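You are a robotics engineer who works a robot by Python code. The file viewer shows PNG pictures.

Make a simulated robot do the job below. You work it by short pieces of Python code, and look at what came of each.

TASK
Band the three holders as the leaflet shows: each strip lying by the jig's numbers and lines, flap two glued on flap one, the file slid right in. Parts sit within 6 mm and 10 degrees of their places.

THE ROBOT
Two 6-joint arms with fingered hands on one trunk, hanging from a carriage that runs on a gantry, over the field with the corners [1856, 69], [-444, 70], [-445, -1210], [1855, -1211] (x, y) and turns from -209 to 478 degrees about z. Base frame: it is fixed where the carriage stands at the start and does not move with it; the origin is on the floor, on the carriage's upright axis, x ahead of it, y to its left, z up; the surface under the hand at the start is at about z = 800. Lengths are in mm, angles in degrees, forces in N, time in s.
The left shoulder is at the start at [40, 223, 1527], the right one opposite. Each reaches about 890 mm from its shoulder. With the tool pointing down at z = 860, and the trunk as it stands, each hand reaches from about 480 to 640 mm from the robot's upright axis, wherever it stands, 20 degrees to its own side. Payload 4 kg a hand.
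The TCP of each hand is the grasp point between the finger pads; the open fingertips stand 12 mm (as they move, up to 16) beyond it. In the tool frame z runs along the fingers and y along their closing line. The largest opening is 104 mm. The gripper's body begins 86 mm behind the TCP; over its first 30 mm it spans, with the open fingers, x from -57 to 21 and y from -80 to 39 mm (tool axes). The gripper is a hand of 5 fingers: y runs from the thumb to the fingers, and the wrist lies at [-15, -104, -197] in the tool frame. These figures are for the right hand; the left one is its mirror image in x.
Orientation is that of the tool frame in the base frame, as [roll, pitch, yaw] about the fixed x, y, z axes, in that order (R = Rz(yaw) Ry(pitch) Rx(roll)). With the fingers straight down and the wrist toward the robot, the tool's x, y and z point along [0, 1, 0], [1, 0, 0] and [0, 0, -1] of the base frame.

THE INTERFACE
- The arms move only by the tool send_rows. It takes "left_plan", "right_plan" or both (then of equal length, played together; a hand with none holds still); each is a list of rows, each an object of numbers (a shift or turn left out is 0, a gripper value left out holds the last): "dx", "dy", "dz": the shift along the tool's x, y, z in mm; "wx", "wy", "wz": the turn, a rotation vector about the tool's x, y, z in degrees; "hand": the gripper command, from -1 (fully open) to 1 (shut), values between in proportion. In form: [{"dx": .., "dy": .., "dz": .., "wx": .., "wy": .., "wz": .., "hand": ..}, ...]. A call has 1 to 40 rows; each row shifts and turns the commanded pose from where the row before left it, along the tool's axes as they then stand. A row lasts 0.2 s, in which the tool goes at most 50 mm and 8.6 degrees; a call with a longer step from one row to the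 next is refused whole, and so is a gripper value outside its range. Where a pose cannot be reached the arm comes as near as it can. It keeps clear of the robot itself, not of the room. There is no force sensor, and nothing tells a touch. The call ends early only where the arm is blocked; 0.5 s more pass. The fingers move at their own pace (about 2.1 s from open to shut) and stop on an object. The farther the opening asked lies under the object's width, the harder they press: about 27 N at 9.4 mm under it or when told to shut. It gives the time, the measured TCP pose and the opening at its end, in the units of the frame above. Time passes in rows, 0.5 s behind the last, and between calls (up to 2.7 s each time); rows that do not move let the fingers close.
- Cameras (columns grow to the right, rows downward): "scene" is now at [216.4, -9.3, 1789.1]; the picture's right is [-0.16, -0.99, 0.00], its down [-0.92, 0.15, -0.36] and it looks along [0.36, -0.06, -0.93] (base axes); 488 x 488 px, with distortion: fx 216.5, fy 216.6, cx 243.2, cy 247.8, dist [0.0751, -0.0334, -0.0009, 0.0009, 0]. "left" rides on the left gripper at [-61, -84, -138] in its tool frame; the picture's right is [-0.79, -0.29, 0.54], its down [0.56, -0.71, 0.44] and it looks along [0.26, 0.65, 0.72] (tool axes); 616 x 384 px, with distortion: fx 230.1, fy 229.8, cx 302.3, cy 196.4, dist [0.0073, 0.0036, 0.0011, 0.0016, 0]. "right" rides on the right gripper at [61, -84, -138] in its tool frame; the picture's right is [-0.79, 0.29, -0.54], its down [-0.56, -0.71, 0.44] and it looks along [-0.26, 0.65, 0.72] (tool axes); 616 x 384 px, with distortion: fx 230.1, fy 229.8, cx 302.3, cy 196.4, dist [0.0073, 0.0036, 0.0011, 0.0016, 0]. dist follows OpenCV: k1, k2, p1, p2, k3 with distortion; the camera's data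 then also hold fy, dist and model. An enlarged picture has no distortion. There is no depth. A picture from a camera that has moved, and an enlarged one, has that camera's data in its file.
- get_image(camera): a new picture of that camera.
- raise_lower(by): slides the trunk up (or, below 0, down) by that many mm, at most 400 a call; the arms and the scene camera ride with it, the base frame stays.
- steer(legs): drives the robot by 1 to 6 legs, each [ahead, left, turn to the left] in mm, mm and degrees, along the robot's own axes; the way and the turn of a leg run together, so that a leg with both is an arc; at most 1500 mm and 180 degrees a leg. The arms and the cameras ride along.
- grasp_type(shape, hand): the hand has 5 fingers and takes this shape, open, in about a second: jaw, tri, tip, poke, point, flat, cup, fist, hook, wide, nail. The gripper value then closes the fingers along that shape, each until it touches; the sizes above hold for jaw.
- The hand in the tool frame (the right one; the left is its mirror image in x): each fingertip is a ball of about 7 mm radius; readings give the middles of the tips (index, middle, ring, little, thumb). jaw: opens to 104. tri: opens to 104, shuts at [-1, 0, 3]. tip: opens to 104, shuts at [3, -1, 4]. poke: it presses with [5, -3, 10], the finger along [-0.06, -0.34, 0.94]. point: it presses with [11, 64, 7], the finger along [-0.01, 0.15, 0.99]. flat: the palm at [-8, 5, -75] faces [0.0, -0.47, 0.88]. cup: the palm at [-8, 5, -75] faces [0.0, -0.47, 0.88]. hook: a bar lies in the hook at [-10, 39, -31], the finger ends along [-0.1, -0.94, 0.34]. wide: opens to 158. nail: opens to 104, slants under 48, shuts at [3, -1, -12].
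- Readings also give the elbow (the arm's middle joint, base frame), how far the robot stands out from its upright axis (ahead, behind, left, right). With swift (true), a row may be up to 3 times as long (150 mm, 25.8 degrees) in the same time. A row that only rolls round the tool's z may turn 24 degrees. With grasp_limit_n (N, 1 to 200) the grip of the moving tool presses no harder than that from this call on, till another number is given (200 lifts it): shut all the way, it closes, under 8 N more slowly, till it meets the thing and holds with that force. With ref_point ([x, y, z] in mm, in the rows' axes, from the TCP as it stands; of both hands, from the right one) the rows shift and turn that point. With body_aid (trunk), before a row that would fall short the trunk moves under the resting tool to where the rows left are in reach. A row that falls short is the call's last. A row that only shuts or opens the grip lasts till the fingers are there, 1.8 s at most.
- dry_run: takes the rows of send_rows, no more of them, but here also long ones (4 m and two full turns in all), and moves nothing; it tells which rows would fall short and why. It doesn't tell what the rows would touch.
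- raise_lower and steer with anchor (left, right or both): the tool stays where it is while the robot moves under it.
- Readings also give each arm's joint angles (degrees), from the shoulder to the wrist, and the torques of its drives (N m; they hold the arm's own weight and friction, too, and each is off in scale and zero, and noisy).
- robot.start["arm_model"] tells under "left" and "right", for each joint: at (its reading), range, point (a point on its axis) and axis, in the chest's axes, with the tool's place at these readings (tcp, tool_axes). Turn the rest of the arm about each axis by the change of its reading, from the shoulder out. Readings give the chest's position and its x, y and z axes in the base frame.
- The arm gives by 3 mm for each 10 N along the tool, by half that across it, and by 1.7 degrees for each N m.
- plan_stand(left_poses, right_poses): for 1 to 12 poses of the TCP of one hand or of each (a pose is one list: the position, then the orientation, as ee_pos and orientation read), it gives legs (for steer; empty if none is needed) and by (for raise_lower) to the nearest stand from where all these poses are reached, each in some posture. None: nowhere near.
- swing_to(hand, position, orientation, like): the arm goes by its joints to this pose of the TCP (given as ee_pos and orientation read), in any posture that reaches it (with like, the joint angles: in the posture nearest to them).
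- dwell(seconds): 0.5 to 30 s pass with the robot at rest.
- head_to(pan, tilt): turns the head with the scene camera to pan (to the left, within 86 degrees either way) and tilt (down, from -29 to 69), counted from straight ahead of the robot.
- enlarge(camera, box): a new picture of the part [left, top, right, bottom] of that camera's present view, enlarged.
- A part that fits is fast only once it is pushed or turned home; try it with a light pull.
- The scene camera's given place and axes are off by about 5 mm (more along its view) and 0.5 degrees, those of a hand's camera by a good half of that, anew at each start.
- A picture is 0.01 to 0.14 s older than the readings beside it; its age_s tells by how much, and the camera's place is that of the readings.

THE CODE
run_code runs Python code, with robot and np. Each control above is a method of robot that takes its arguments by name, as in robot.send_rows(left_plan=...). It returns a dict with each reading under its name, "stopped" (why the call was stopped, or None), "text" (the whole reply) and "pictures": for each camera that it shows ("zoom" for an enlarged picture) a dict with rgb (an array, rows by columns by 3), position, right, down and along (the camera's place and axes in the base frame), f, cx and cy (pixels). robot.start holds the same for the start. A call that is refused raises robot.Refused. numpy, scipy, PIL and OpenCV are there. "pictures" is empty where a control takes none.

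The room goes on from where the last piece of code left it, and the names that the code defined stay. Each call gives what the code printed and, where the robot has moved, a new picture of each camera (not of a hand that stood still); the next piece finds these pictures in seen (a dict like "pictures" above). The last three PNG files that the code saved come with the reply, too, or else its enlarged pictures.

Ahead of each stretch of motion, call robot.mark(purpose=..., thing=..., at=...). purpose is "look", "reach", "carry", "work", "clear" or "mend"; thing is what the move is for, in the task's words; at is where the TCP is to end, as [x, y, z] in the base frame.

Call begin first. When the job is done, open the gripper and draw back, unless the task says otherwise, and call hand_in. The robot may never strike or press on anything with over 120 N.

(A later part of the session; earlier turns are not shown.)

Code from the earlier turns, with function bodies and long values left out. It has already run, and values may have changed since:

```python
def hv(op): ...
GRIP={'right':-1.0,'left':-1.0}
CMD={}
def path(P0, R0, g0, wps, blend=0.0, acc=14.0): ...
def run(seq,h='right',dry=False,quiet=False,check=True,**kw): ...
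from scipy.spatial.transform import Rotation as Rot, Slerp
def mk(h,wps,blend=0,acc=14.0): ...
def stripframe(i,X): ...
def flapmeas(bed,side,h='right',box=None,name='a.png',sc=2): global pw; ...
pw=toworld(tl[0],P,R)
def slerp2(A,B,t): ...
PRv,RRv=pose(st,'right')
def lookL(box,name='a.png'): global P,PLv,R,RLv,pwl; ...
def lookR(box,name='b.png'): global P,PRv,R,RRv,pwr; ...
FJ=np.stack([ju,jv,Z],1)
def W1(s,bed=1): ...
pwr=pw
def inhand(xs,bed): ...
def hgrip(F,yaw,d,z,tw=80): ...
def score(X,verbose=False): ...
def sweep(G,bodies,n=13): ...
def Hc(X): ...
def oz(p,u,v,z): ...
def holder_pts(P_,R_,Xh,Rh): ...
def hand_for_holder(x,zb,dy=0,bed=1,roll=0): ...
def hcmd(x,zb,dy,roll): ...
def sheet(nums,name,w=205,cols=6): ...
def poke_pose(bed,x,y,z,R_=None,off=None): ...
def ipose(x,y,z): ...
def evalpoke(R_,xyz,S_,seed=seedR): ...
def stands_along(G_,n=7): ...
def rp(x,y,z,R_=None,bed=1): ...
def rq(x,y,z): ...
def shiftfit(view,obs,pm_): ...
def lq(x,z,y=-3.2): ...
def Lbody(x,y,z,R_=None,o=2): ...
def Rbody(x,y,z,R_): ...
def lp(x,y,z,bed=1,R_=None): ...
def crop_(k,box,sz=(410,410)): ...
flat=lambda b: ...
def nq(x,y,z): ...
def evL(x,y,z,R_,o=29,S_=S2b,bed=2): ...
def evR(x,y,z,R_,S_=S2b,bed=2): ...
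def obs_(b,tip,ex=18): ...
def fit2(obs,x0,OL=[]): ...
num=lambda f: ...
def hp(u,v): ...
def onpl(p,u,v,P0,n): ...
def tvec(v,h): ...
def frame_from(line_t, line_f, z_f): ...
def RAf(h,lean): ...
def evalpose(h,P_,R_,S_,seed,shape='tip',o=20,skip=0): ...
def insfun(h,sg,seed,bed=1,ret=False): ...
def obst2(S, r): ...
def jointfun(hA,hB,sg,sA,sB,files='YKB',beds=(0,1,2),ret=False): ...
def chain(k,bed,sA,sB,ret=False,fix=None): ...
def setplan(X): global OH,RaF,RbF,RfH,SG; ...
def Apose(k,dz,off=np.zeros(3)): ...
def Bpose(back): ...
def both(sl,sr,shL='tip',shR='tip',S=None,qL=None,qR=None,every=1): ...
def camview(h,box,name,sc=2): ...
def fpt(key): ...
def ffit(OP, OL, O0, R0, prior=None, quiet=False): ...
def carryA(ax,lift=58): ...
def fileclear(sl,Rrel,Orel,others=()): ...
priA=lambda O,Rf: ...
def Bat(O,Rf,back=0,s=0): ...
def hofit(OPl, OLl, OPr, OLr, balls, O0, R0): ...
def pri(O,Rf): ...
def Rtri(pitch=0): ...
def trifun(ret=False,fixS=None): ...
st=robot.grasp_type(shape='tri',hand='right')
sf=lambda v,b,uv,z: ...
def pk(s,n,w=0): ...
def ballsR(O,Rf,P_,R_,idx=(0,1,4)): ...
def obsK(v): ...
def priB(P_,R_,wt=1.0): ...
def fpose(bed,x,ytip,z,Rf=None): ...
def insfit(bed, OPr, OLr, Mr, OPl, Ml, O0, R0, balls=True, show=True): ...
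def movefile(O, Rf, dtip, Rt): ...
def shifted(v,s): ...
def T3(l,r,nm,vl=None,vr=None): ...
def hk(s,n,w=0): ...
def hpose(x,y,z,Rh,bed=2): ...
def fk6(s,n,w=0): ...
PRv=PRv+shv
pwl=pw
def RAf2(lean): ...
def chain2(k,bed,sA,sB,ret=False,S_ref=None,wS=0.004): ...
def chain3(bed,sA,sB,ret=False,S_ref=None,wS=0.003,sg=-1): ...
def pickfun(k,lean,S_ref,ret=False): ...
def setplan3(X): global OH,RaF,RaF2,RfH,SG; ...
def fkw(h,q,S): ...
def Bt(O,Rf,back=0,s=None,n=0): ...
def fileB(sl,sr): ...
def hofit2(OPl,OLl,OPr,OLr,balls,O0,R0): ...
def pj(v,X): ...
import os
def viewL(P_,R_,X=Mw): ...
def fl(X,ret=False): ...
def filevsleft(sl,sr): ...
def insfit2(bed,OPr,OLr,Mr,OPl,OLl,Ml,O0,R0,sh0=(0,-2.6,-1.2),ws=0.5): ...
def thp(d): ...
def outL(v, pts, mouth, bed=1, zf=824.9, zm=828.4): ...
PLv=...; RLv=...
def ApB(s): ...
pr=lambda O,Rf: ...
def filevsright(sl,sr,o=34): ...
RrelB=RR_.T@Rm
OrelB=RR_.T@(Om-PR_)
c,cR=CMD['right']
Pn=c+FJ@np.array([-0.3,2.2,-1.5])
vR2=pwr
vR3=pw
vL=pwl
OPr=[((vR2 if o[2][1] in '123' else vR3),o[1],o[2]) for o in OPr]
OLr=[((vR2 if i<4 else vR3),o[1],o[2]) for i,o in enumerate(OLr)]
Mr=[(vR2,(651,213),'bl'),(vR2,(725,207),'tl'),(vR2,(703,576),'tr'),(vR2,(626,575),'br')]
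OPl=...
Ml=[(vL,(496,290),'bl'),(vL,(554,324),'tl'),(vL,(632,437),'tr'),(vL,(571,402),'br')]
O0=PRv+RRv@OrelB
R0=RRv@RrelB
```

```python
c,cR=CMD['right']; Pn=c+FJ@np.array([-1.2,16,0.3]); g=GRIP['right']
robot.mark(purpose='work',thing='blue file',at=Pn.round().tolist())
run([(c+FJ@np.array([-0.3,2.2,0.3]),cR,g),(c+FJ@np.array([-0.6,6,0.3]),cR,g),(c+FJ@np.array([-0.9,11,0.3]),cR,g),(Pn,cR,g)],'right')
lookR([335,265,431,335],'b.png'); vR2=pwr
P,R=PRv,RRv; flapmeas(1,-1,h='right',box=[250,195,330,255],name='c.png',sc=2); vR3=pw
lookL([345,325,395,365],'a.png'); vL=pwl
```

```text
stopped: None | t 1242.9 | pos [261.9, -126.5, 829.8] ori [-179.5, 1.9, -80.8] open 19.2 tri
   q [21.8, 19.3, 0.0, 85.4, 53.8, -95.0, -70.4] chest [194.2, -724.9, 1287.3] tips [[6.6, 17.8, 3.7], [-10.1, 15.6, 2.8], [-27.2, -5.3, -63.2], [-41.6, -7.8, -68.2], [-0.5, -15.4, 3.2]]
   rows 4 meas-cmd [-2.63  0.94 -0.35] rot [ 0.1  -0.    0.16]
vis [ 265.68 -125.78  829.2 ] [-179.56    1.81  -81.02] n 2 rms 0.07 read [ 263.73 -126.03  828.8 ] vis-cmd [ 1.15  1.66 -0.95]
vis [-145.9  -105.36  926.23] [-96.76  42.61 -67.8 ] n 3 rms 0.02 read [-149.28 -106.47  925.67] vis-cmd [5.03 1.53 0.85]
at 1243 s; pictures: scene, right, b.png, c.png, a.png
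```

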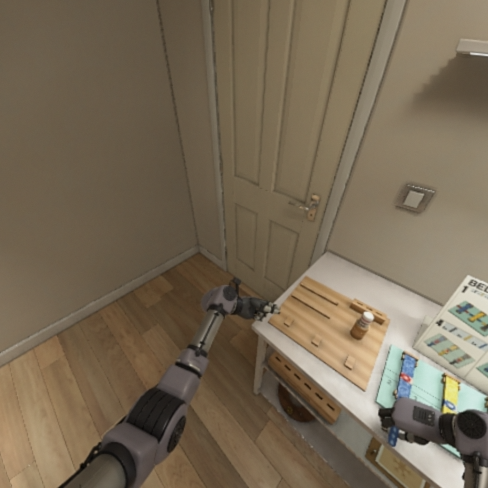

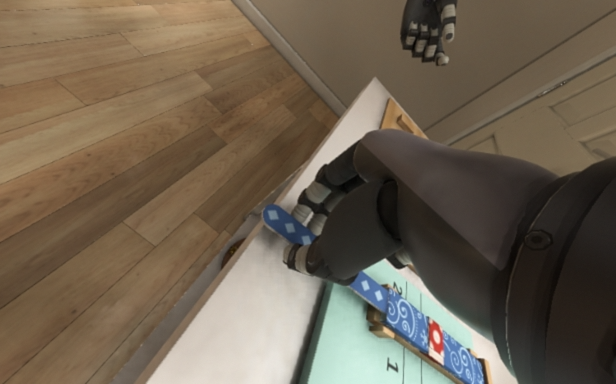

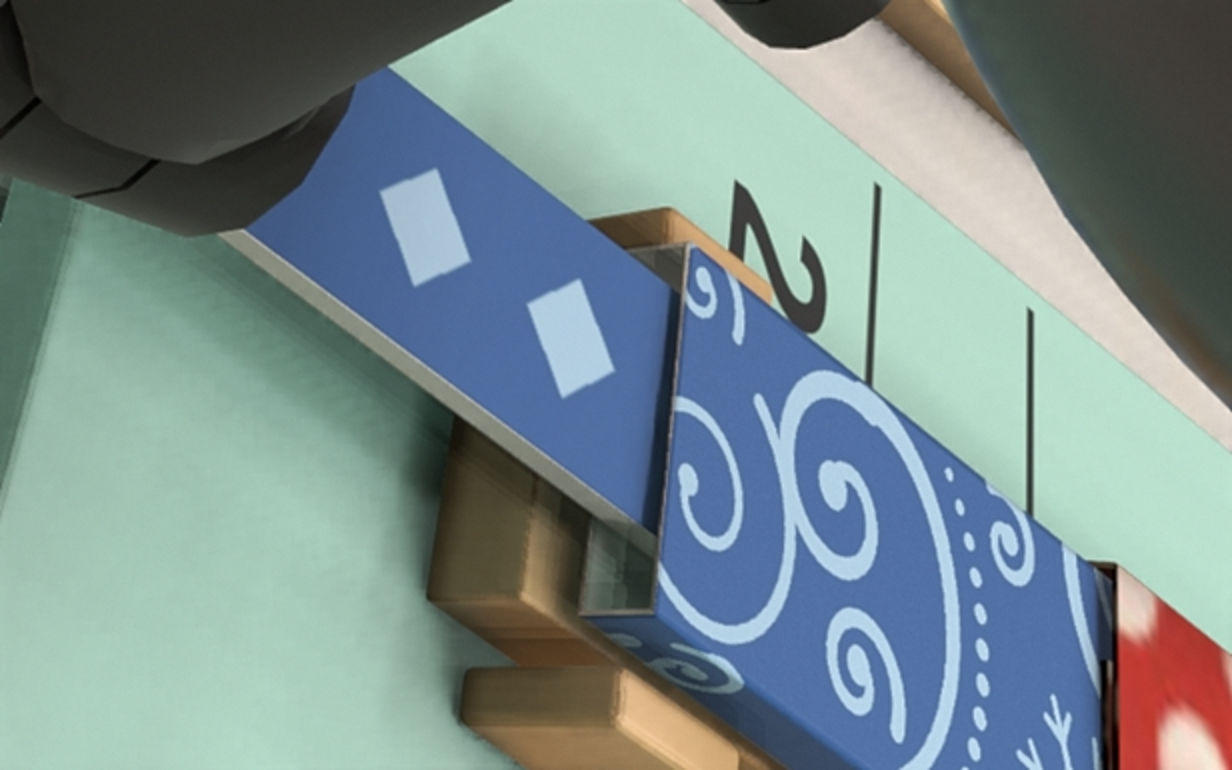

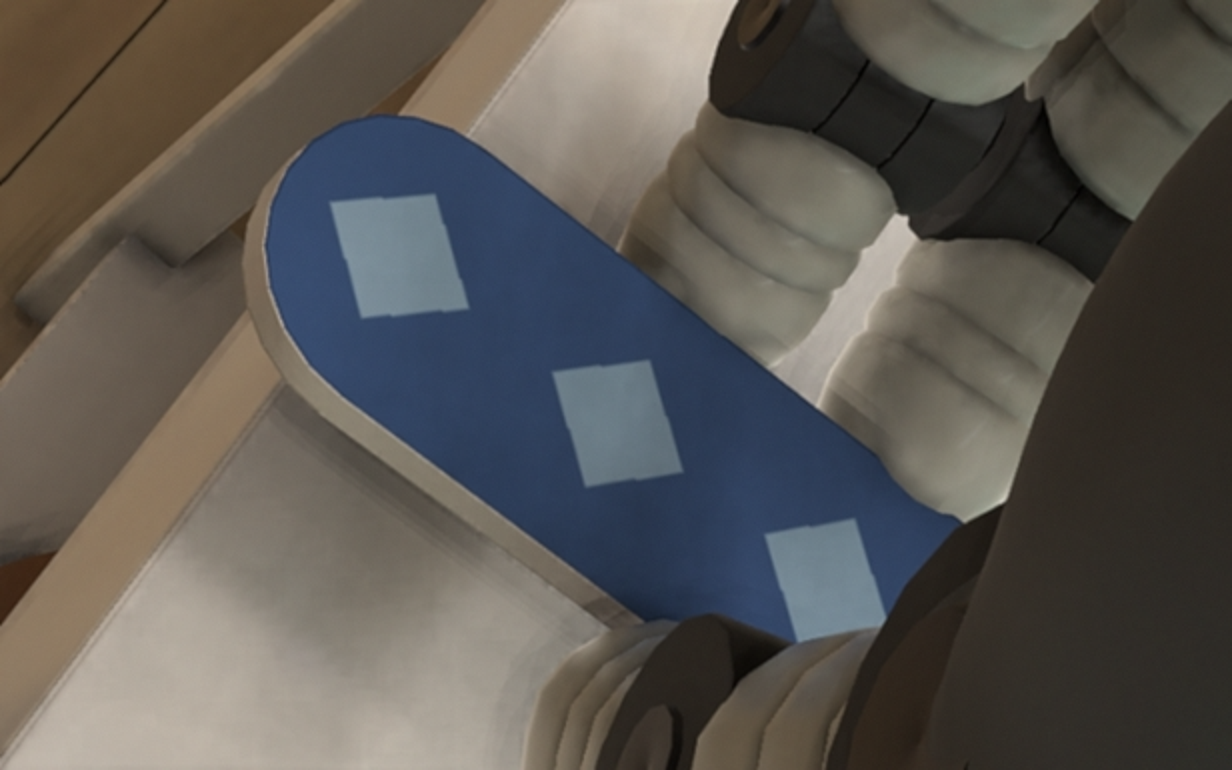

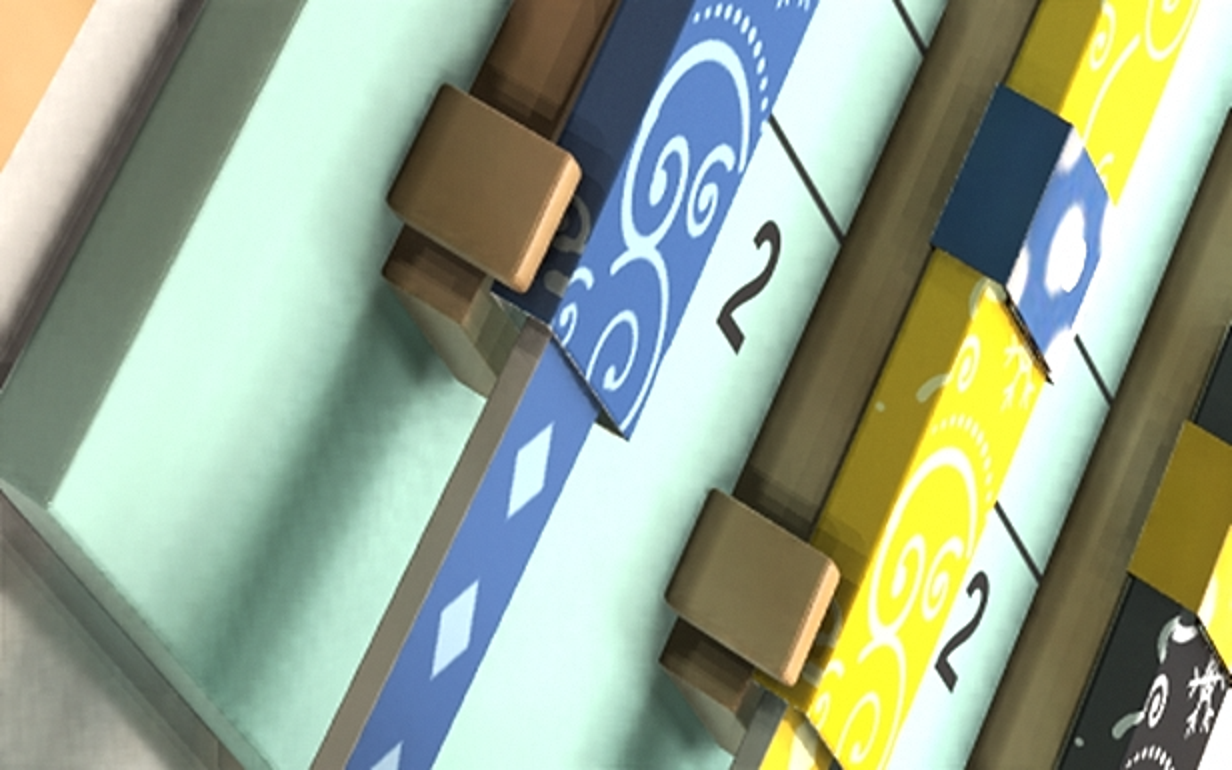

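```python
T=np.array(st['right_fingertips']); print([stripframe(0,PRv+RRv@T[i]).round(1) for i in (0,1,4)])
ym=stripframe(0,PRv+RRv@T[1])[1]; d=-74-ym; print(d)
c,cR=CMD['right']; Pn=c+FJ@np.array([1.6,d,-1.2])
robot.mark(purpose='work',thing='blue file',at=Pn.round().tolist())
run(mk('right',[dict(p=c+FJ@np.array([0.6,15,-0.5]),v=7),dict(p=Pn,v=8)],acc=4),'right')
lookR([250,195,420,335],'b.png'); vR2=pwr
lookL([335,305,415,375],'a.png'); vL=pwl
T=np.array(st['right_fingertips']); print([stripframe(0,PRv+RRv@T[i]).round(1) for i in (0,1,4)])
```

```text
[array([ -19. , -168.6,  825.2]), array([ -17.8, -151.8,  826.6]), array([  13.7, -159.5,  826.1])]
77.83576836277402
stopped: None | t 1245.6 | pos [256.9, -49.2, 828.8] ori [-179.5, 1.9, -80.8] open 17.8 tri
   q [39.5, 17.2, 0.0, 56.8, 49.4, -91.3, -82.5] chest [194.2, -724.8, 1287.3] tips [[6.6, 17.8, 3.7], [-9.9, 16.9, 3.1], [-27.2, -5.3, -63.2], [-41.6, -7.8, -68.2], [-0.8, -14.1, 3.2]]
   rows 12 meas-cmd [-1.85  0.6  -0.15] rot [ 0.1  -0.    0.16]
vis [259.8  -48.69 827.6 ] [-179.38    1.89  -80.91] n 1 rms 0.00 read [256.64 -49.22 828.51] vis-cmd [ 1.05  1.11 -1.35]
vis [-146.01 -105.61  926.09] [-96.75  42.6  -67.79] n 2 rms 0.02 read [-149.26 -106.38  925.78] vis-cmd [4.92 1.28 0.71]
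[array([-17.5, -91.3, 823.5]), array([-17.7, -74.8, 824.6]), array([ 13.8, -81.9, 824.6])]
at 1246 s; pictures: scene, right, b.png, a.png
```

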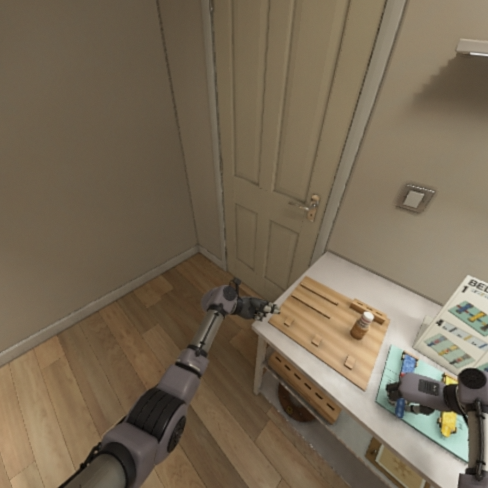

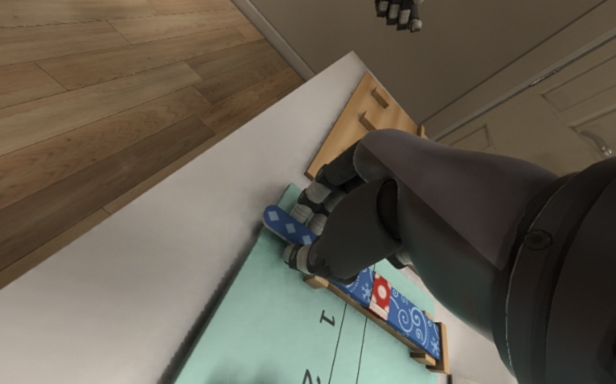

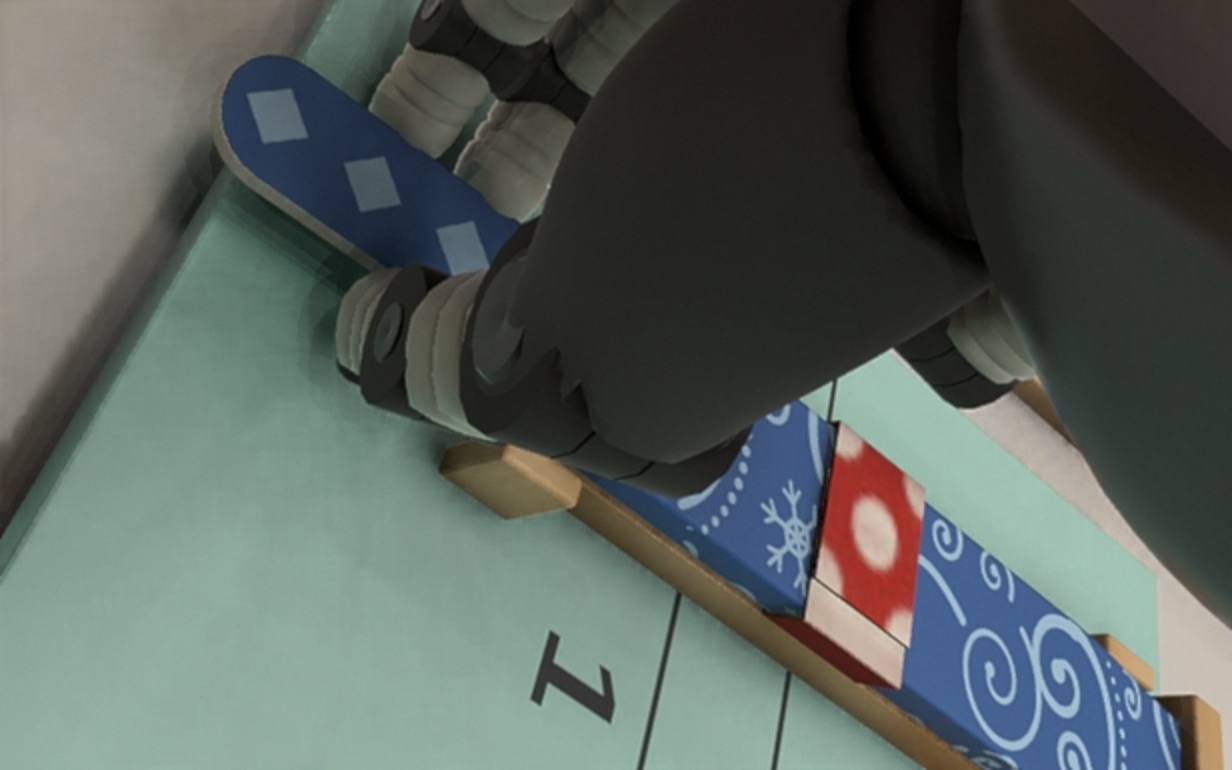

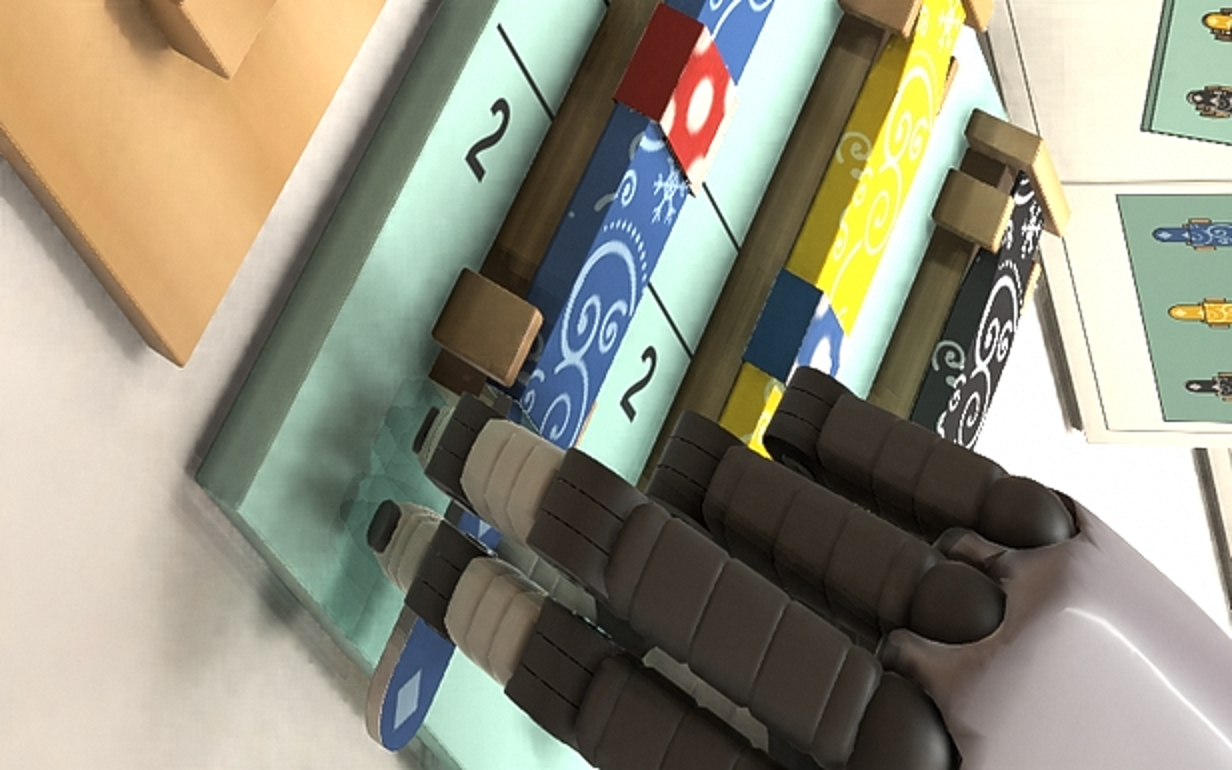

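```python
c,cR=CMD['right']; offv=PRv-c
RnP=Rot.from_euler('xyz',[177.3,0.6,-82.7],degrees=True).as_matrix(); Tth=np.array([0.3,-10.8,3.3])
def thp0(x,y,z): return W1([x,y,z],0)-RnP@Tth-offv
Pn=thp0(4.0,-128.5,822.6)
robot.mark(purpose='reach',thing='blue file',at=Pn.round().tolist())
seq=[(c,cR,hv(20)),(c,cR,hv(26))]+path(c,cR,hv(26),[dict(p=c+FJ@np.array([0,-35,-0.8]),R=slerp2(cR,RnP,0.6),g=hv(26),v=14),dict(p=Pn+FJ@np.array([3.0,2.5,0]),R=RnP,g=hv(20),v=8),dict(p=Pn,g=hv(14),v=4)],acc=8)+[(Pn,RnP,hv(9.5))]
print(FJ.T@(Pn-c))
run(seq,'right')
lookR([325,260,389,320],'b.png'); vR2=pwr
lookL([335,338,375,384],'a.png'); vL=pwl
P,R=PLv,RLv; flapmeas(1,-1,h='left',box=[350,328,386,358],name='c.png',sc=2); vL2=pw
T=np.array(st['right_fingertips']); print([stripframe(0,PRv+RRv@T[i]).round(1) for i in (0,1,4)])
```

```text
[ -6.41 -44.85  -1.19]
stopped: None | t 1249.5 | pos [254.8, -96.1, 827.6] ori [177.3, 0.7, -82.7] open 10.6 tri
   q [28.2, 19.2, 0.0, 74.0, 56.0, -92.5, -73.6] chest [194.2, -724.8, 1287.3] tips [[6.0, 11.8, 3.1], [-9.8, 9.9, 2.7], [-25.9, -7.5, -57.2], [-41.7, -10.2, -62.7], [-0.1, -9.6, 1.6]]
   rows 9 meas-cmd [-1.81 -1.05 -0.16] rot [0.1  0.01 0.  ]
vis [257.29 -94.95 825.66] [177.29   0.49 -82.67] n 1 rms 0.00 read [254.65 -96.02 825.77] vis-cmd [ 0.67  0.1  -2.1 ]
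vis [-145.89 -105.56  926.19] [-96.77  42.61 -67.83] n 3 rms 0.02 read [-149.36 -106.38  925.78] vis-cmd [5.04 1.33 0.81]
[array([ -18.8, -135.9,  823.1]), array([ -17.4, -120.1,  823.5]), array([   2.4, -129.1,  823.6])]
at 1249 s; pictures: scene, right, b.png, a.png, c.png
```

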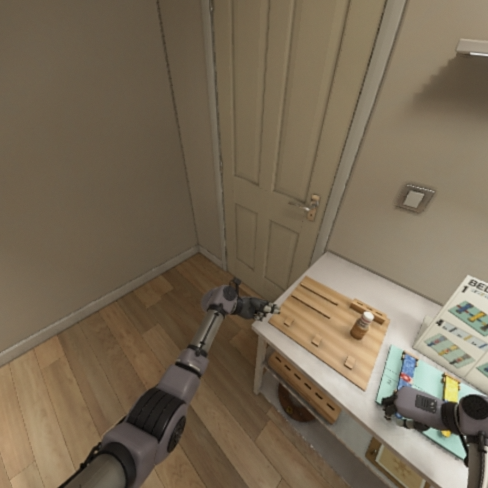

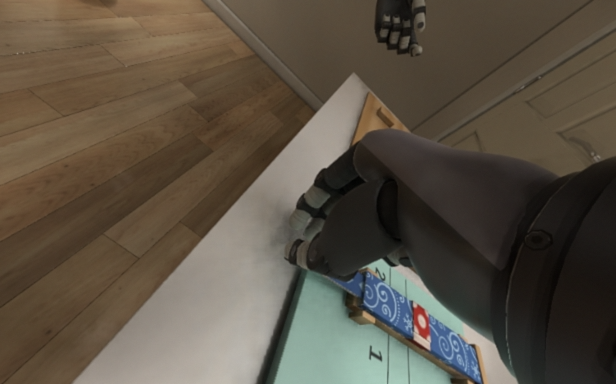

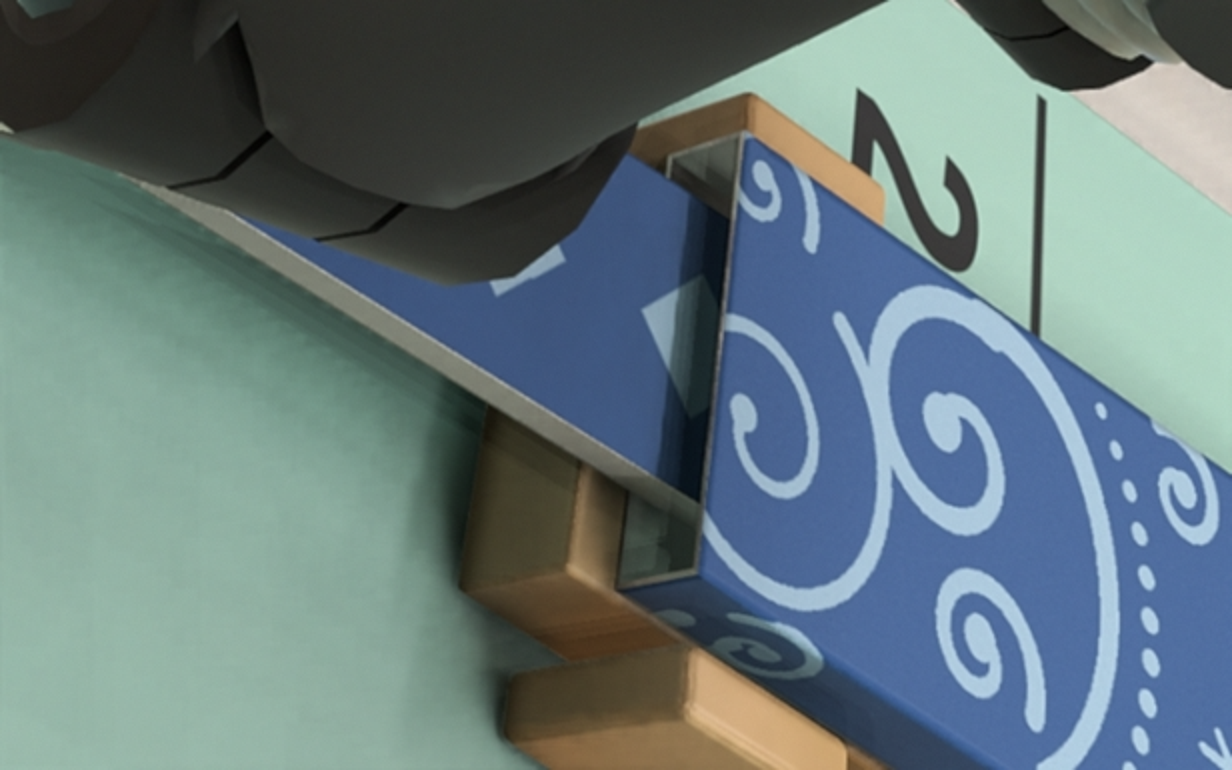

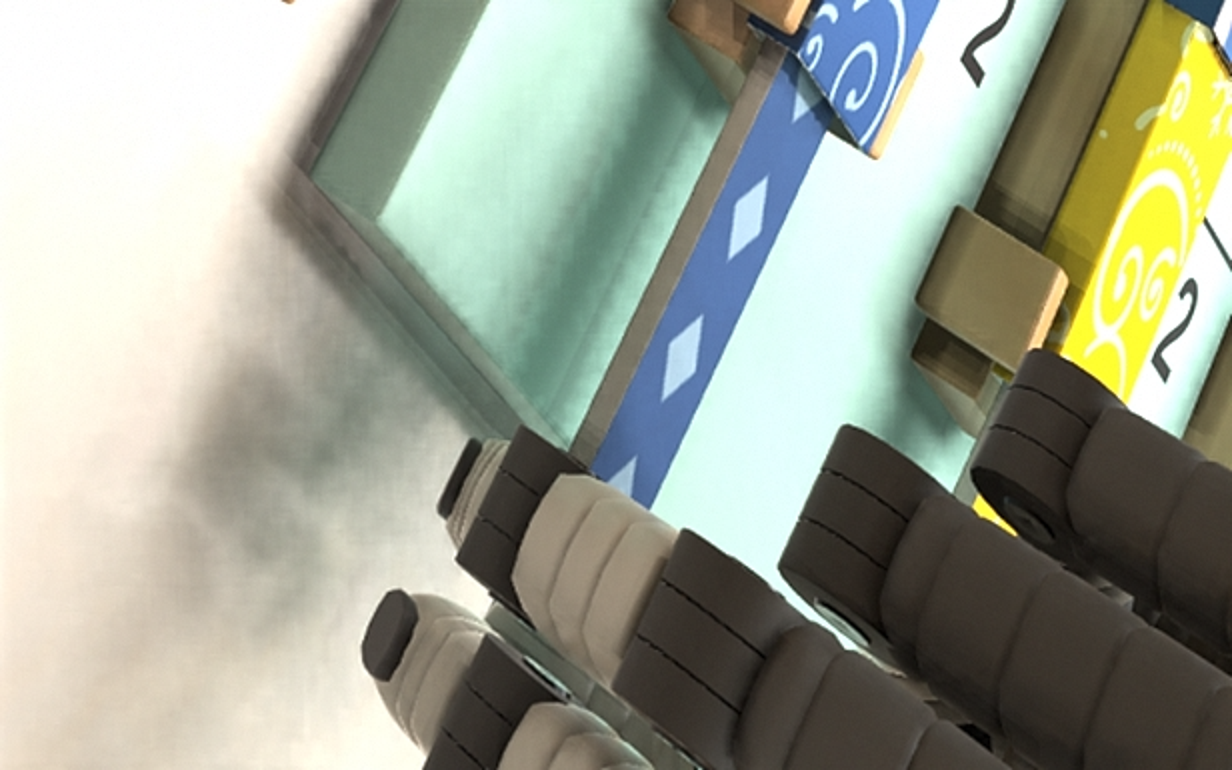

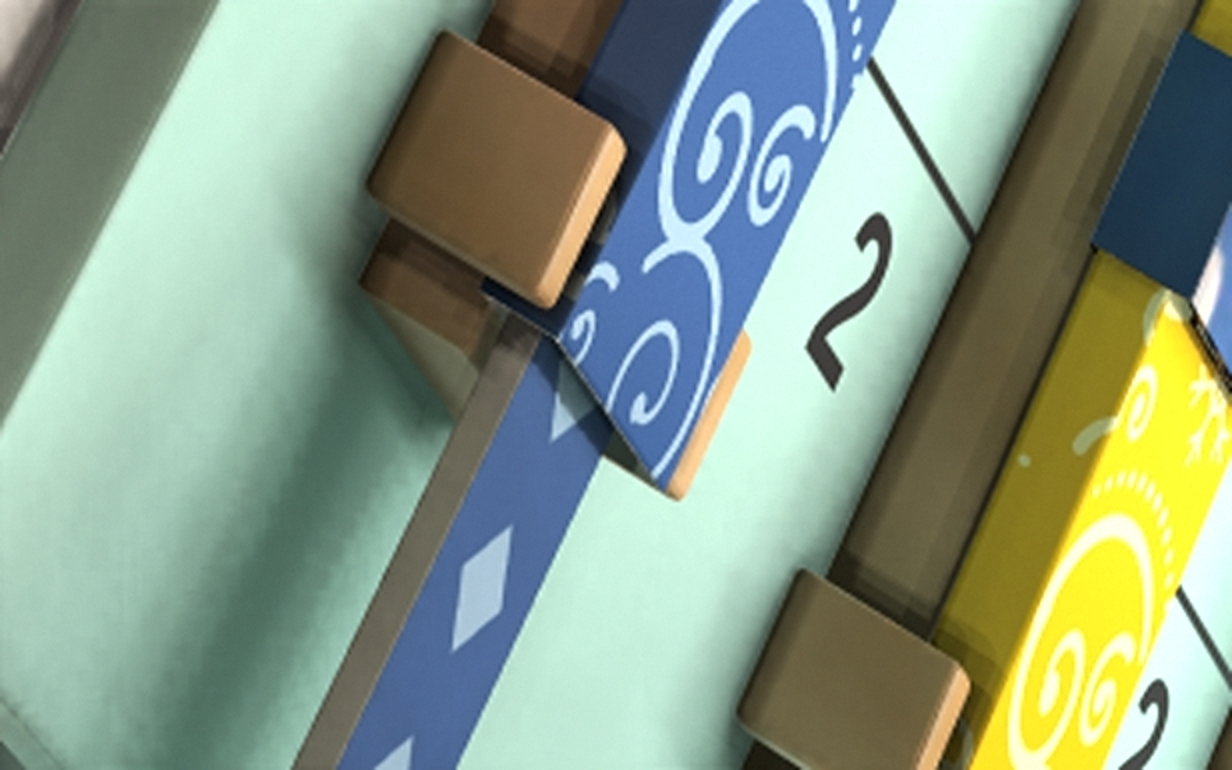

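```python
OPr=[(vR2,uv,k) for uv,k in [((641,311),'D6b'),((702,275),'D6l'),((690,419),'D6r'),((566,261),'D7t'),((498,297),'D7r')]]
OLr=[(vR2,(240,215),(10,1.5)),(vR2,(660,478),(10,1.5)),(vR2,(633,155),(-10,1.5)),(vR2,(695,195),(-10,1.5))]
Mr=[(vR2,(747,131),'tl'),(vR2,(699,572),'tr'),(vR2,(616,589),'br'),(vR2,(668,156),'bl')]
OPl=[(vL,uv,k) for uv,k in [((793,123),'D6b'),((768,175),'D7t'),((728,261),'D7b'),((735,204),'D7l'),((762,232),'D7r'),((703,315),'D8t'),((661,402),'D8b'),((668,343),'D8l'),((696,372),'D8r'),((637,456),'D9t')]]
OPl+=[(vL2,uv,k) for uv,k in [((550,443),'D6b'),((513,524),'D7t'),((451,652),'D7b'),((461,567),'D7l'),((503,609),'D7r'),((413,735),'D8t')]]
OLl=[(vL,(592,465),(-10,1.5)),(vL,(653,503),(10,1.5)),(vL2,(340,767),(-10,1.5)),(vL2,(535,350),(-10,1.5)),(vL2,(600,460),(10,1.5)),(vL2,(458,767),(10,1.5))]
Ml=[(vL2,(482,292),'bl'),(vL2,(556,338),'tl'),(vL2,(659,486),'tr')]
for sh0,ws in (((1.5,-1,-0.5),0.1),((1.5,-1,-0.5),0.5)): Oi,Ri,xi=insfit2(0,OPr,OLr,Mr,OPl,OLl,Ml,W1([-2,-104,825],0),FJ,sh0=sh0,ws=ws)
```

```text
rms 0.13 shift [ 2.1 -0.4  0.1] mouth [  0.3 -61.3 825.2] tail [   1.2 -118.9  823.4] out 57.6 pitch,roll,yaw [ 0.8 -0.1  1.4]
balls [[-18.3, -32.2, 0.1], [-16.5, -16.4, 0.3], [3.1, -25.9, 0.5]]
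rms 0.14 shift [ 1.6 -0.3  0.1] mouth [ -0.  -61.4 825.3] tail [   0.8 -118.9  823.5] out 57.6 pitch,roll,yaw [ 0.7 -0.1  1.4]
balls [[-18.4, -32.0, -0.2], [-16.7, -16.2, 0.1], [2.9, -25.7, 0.3]]
at 1249 s; pictures: none, as the robot has not moved
```

```python
c,cR=CMD['right']; Pn=c+FJ@np.array([0.8,15,-0.9])
robot.mark(purpose='work',thing='blue file',at=Pn.round().tolist())
run(mk('right',[dict(p=c+FJ@np.array([0.6,3,-0.9]),v=3),dict(p=Pn,v=4.5)],acc=4),'right')
lookR([300,245,396,325],'b.png'); vR2=pwr
lookL([335,328,385,384],'a.png'); vL=pwl
T=np.array(st['right_fingertips']); print([stripframe(0,PRv+RRv@T[i]).round(1) for i in (0,1,4)])
```

```text
stopped: None | t 1250.8 | pos [253.1, -79.5, 825.4] ori [177.2, 0.6, -82.6] open 9.0 tri
   q [31.8, 18.7, 0.0, 68.1, 55.2, -91.9, -76.1] chest [194.2, -724.7, 1287.3] tips [[6.8, 11.9, 4.4], [-10.2, 11.5, 3.0], [-25.7, -7.7, -55.3], [-42.3, -9.2, -60.8], [-0.5, -12.7, 3.2]]
   rows 5 meas-cmd [-2.89  0.54 -1.46] rot [-0.01  0.1   0.1 ]
vis [256.2  -79.69 824.46] [177.24   0.48 -82.68] n 1 rms 0.00 read [253.85 -80.02 825.24] vis-cmd [ 0.21  0.35 -2.39]
vis [-146.02 -105.79  925.99] [-96.74  42.61 -67.78] n 2 rms 0.02 read [-149.37 -106.25  925.88] vis-cmd [4.91 1.1  0.61]
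[array([ -18.6, -121.4,  820.6]), array([ -18.7, -104.4,  822.1]), array([   5.8, -113.3,  820.7])]
at 1251 s; pictures: scene, right, b.png, a.png
```

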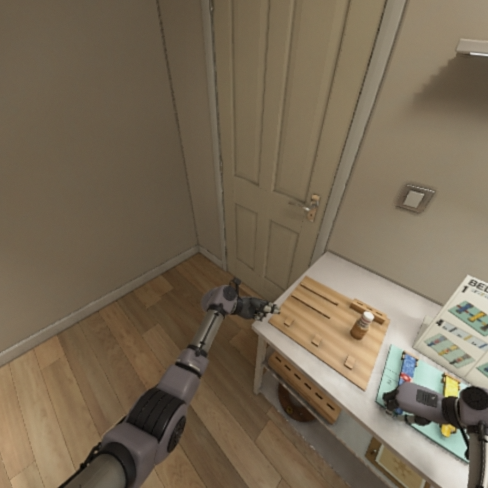

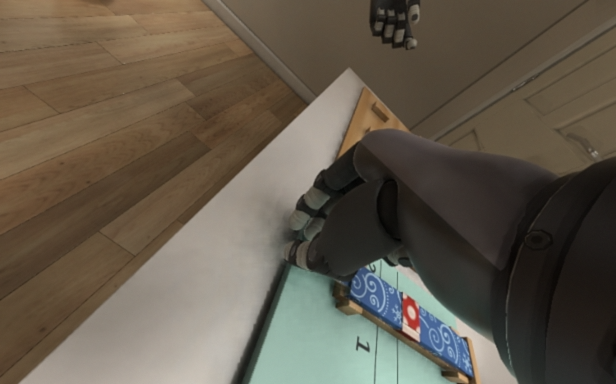

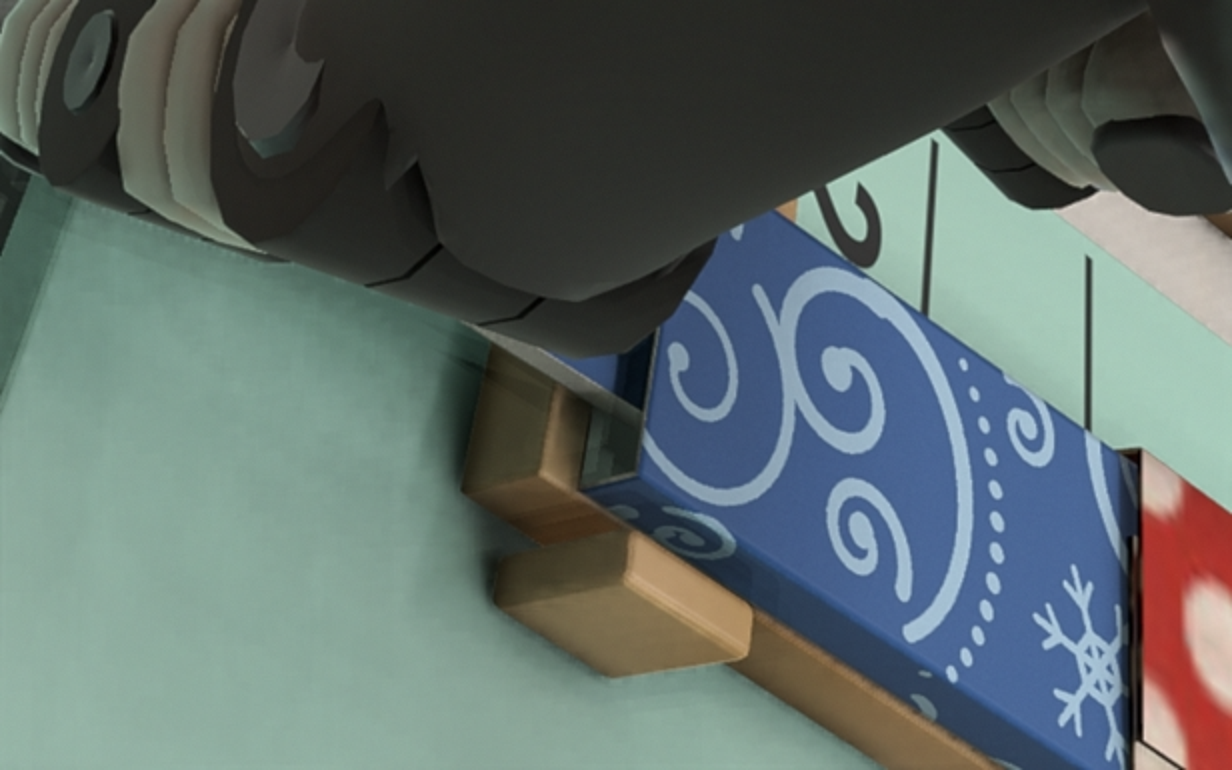

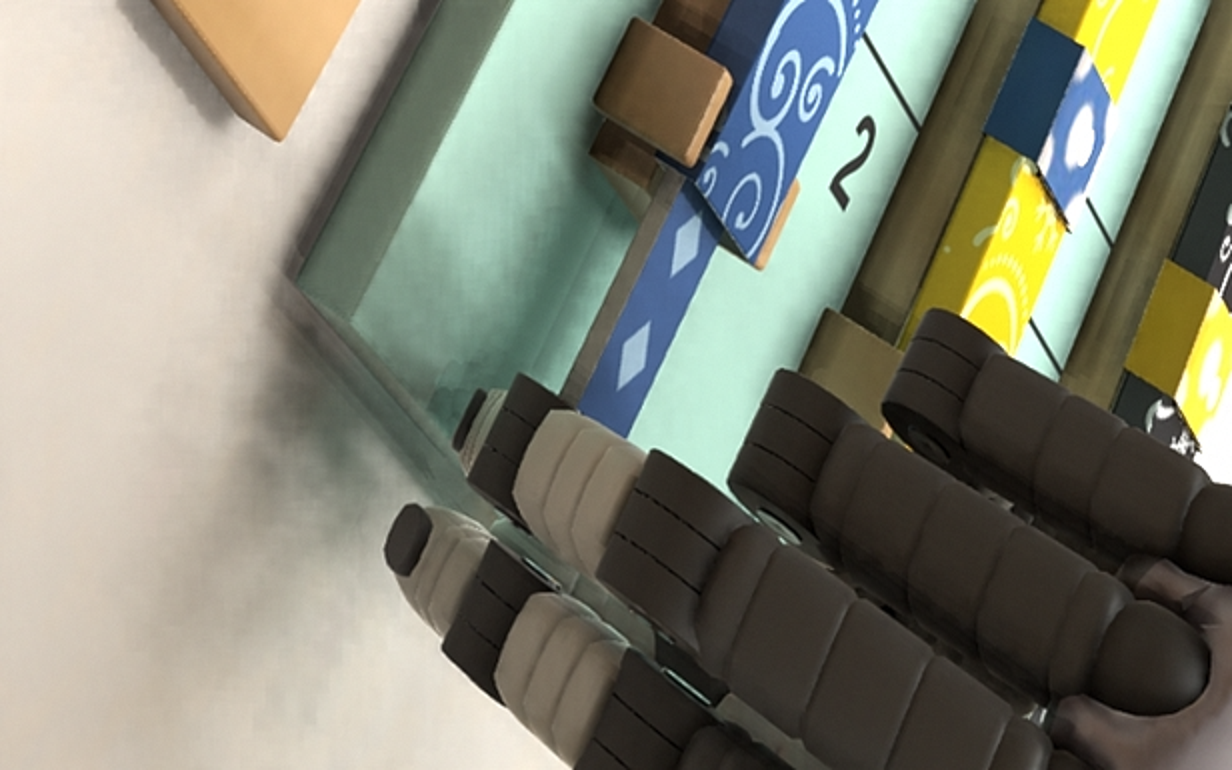

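```python
o=outL(vL,[((687,244),'D7'),((633,355),'D8')],[(696,183),(752,260)],bed=0,zf=825.3,zm=828.7); print(o)
d=o.mean()-26.3; print(d)
c,cR=CMD['right']; Pn=c+FJ@np.array([-0.5,d-0.5,1.2])
robot.mark(purpose='work',thing='blue file',at=Pn.round().tolist())
run(mk('right',[dict(p=c+FJ@np.array([-0.2,5,0.8]),v=5),dict(p=Pn,v=5)],acc=3),'right')
lookR([300,245,420,345],'b.png'); vR2=pwr
lookL([335,328,385,384],'a.png'); vL=pwl
T=np.array(st['right_fingertips']); print([stripframe(0,PRv+RRv@T[i]).round(1) for i in (0,1,4)])
```

```text
[47.  47.1]
20.749999999999996
stopped: None | t 1252.1 | pos [253.0, -59.0, 826.8] ori [177.2, 0.6, -82.6] open 9.0 tri
   q [37.2, 18.1, 0.0, 59.3, 53.7, -90.8, -79.8] chest [194.2, -724.8, 1287.3] tips [[6.8, 11.9, 4.4], [-10.2, 11.5, 3.0], [-25.7, -7.7, -55.3], [-42.3, -9.2, -60.8], [-0.5, -12.7, 3.2]]
   rows 5 meas-cmd [-0.57  0.93 -1.26] rot [-0.01  0.1   0.1 ]
vis [254.62 -58.66 825.01] [177.27   0.52 -82.69] n 1 rms 0.00 read [251.61 -59.03 826.04] vis-cmd [ 1.05  1.27 -3.04]
vis [-146.07 -105.58  926.19] [-96.75  42.6  -67.79] n 2 rms 0.02 read [-149.27 -106.35  925.78] vis-cmd [4.86 1.31 0.81]
[array([ -18.2, -100.3,  821.1]), array([-18.3, -83.3, 822.7]), array([  6.2, -92.2, 821.2])]
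at 1252 s; pictures: scene, right, b.png, a.png
```

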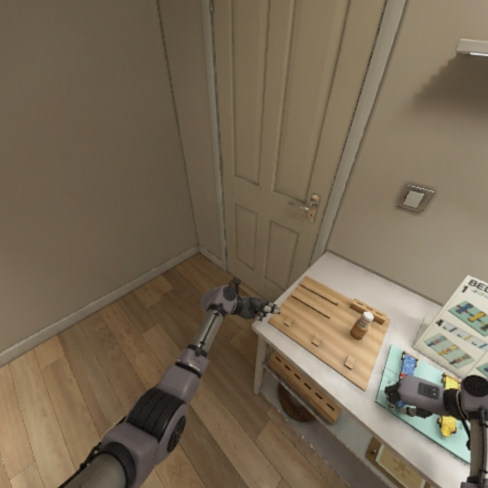

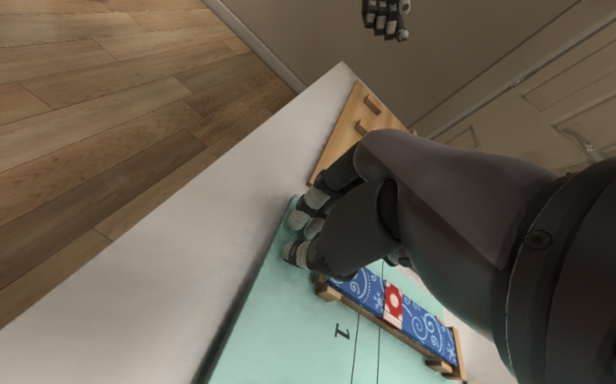

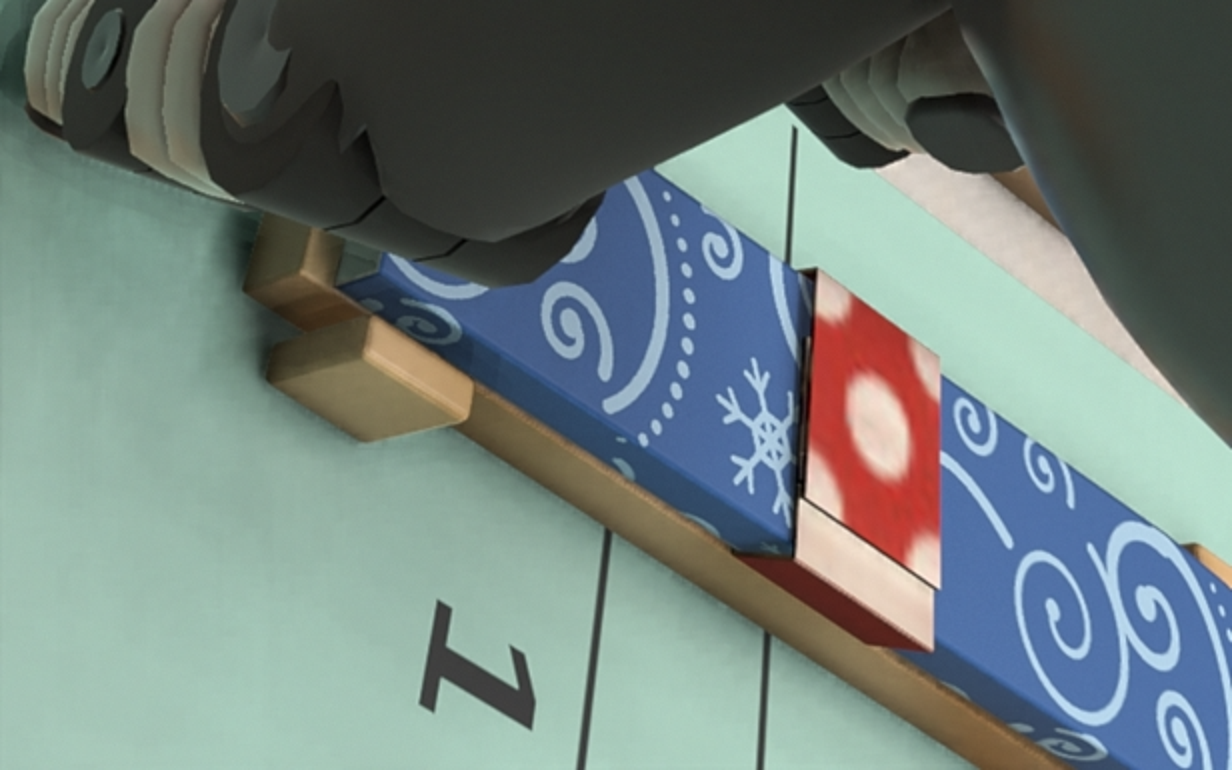

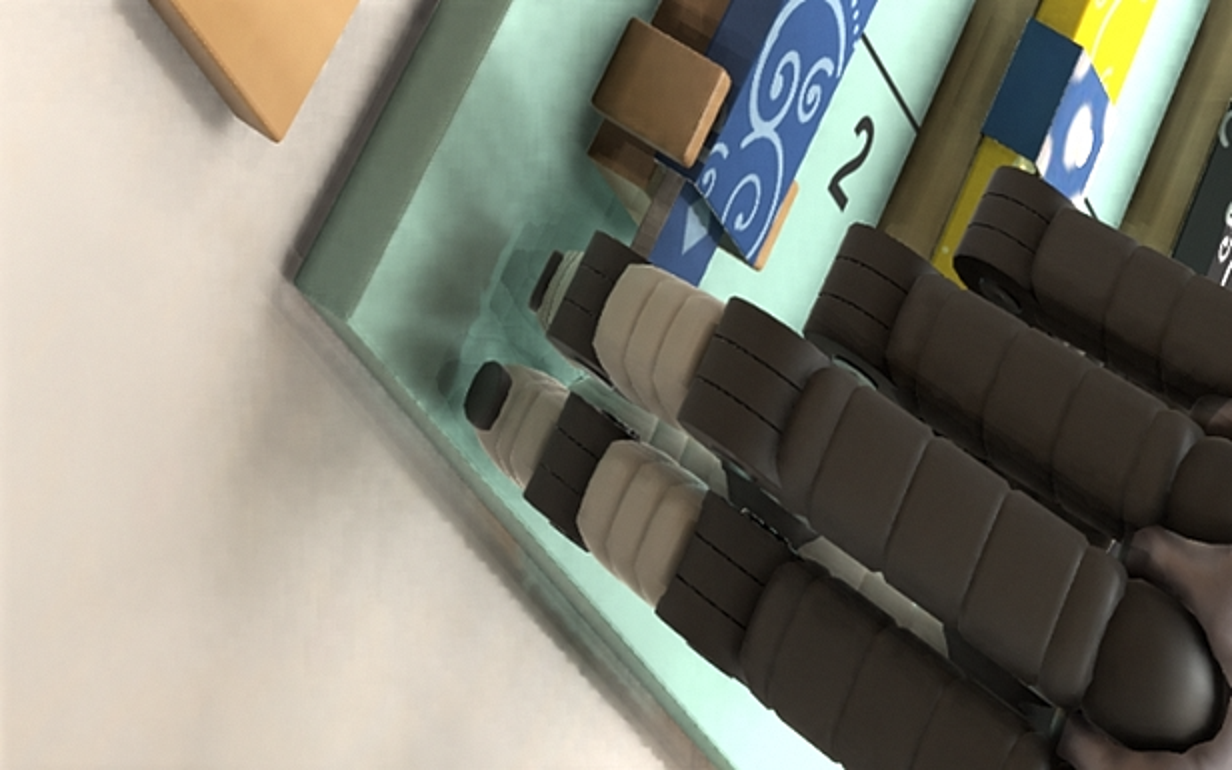

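```python
print('lines',[sf(vR2,0,uv,813) for uv in [(608,540),(582,760),(795,130),(788,260),(767,640),(760,765)]])
lookL([358,298,408,338],'a.png'); vL=pwl
for z in (822.3,): print('bottom right',[sf(vR2,0,uv,z) for uv in [(731,550),(869,646)]])
for z in (831,832): print(z,'top',[sf(vR2,0,uv,z) for uv in [(817,268),(940,358),(803,497),(941,589),(794,557),(934,651)]])
```

```text
lines [[15.5, -13.7], [36.7, -13.6], [-49.9, 10.7], [-30.7, 10.8], [15.1, 10.9], [27.6, 10.9]]
vis [-146.06 -105.58  926.19] [-96.75  42.6  -67.79] n 2 rms 0.02 read [-149.27 -106.35  925.78] vis-cmd [4.87 1.31 0.81]
bottom right [[13.7, -5.4], [14.2, 16.0]]
831 top [[-17.1, -4.5], [-17.1, 16.5], [9.1, -5.0], [8.8, 16.4], [15.5, -5.9], [15.5, 15.3]]
832 top [[-16.3, -5.6], [-16.2, 15.2], [9.7, -6.2], [9.5, 15.1], [16.1, -7.0], [16.1, 14.0]]
at 1252 s; pictures: a.png
```

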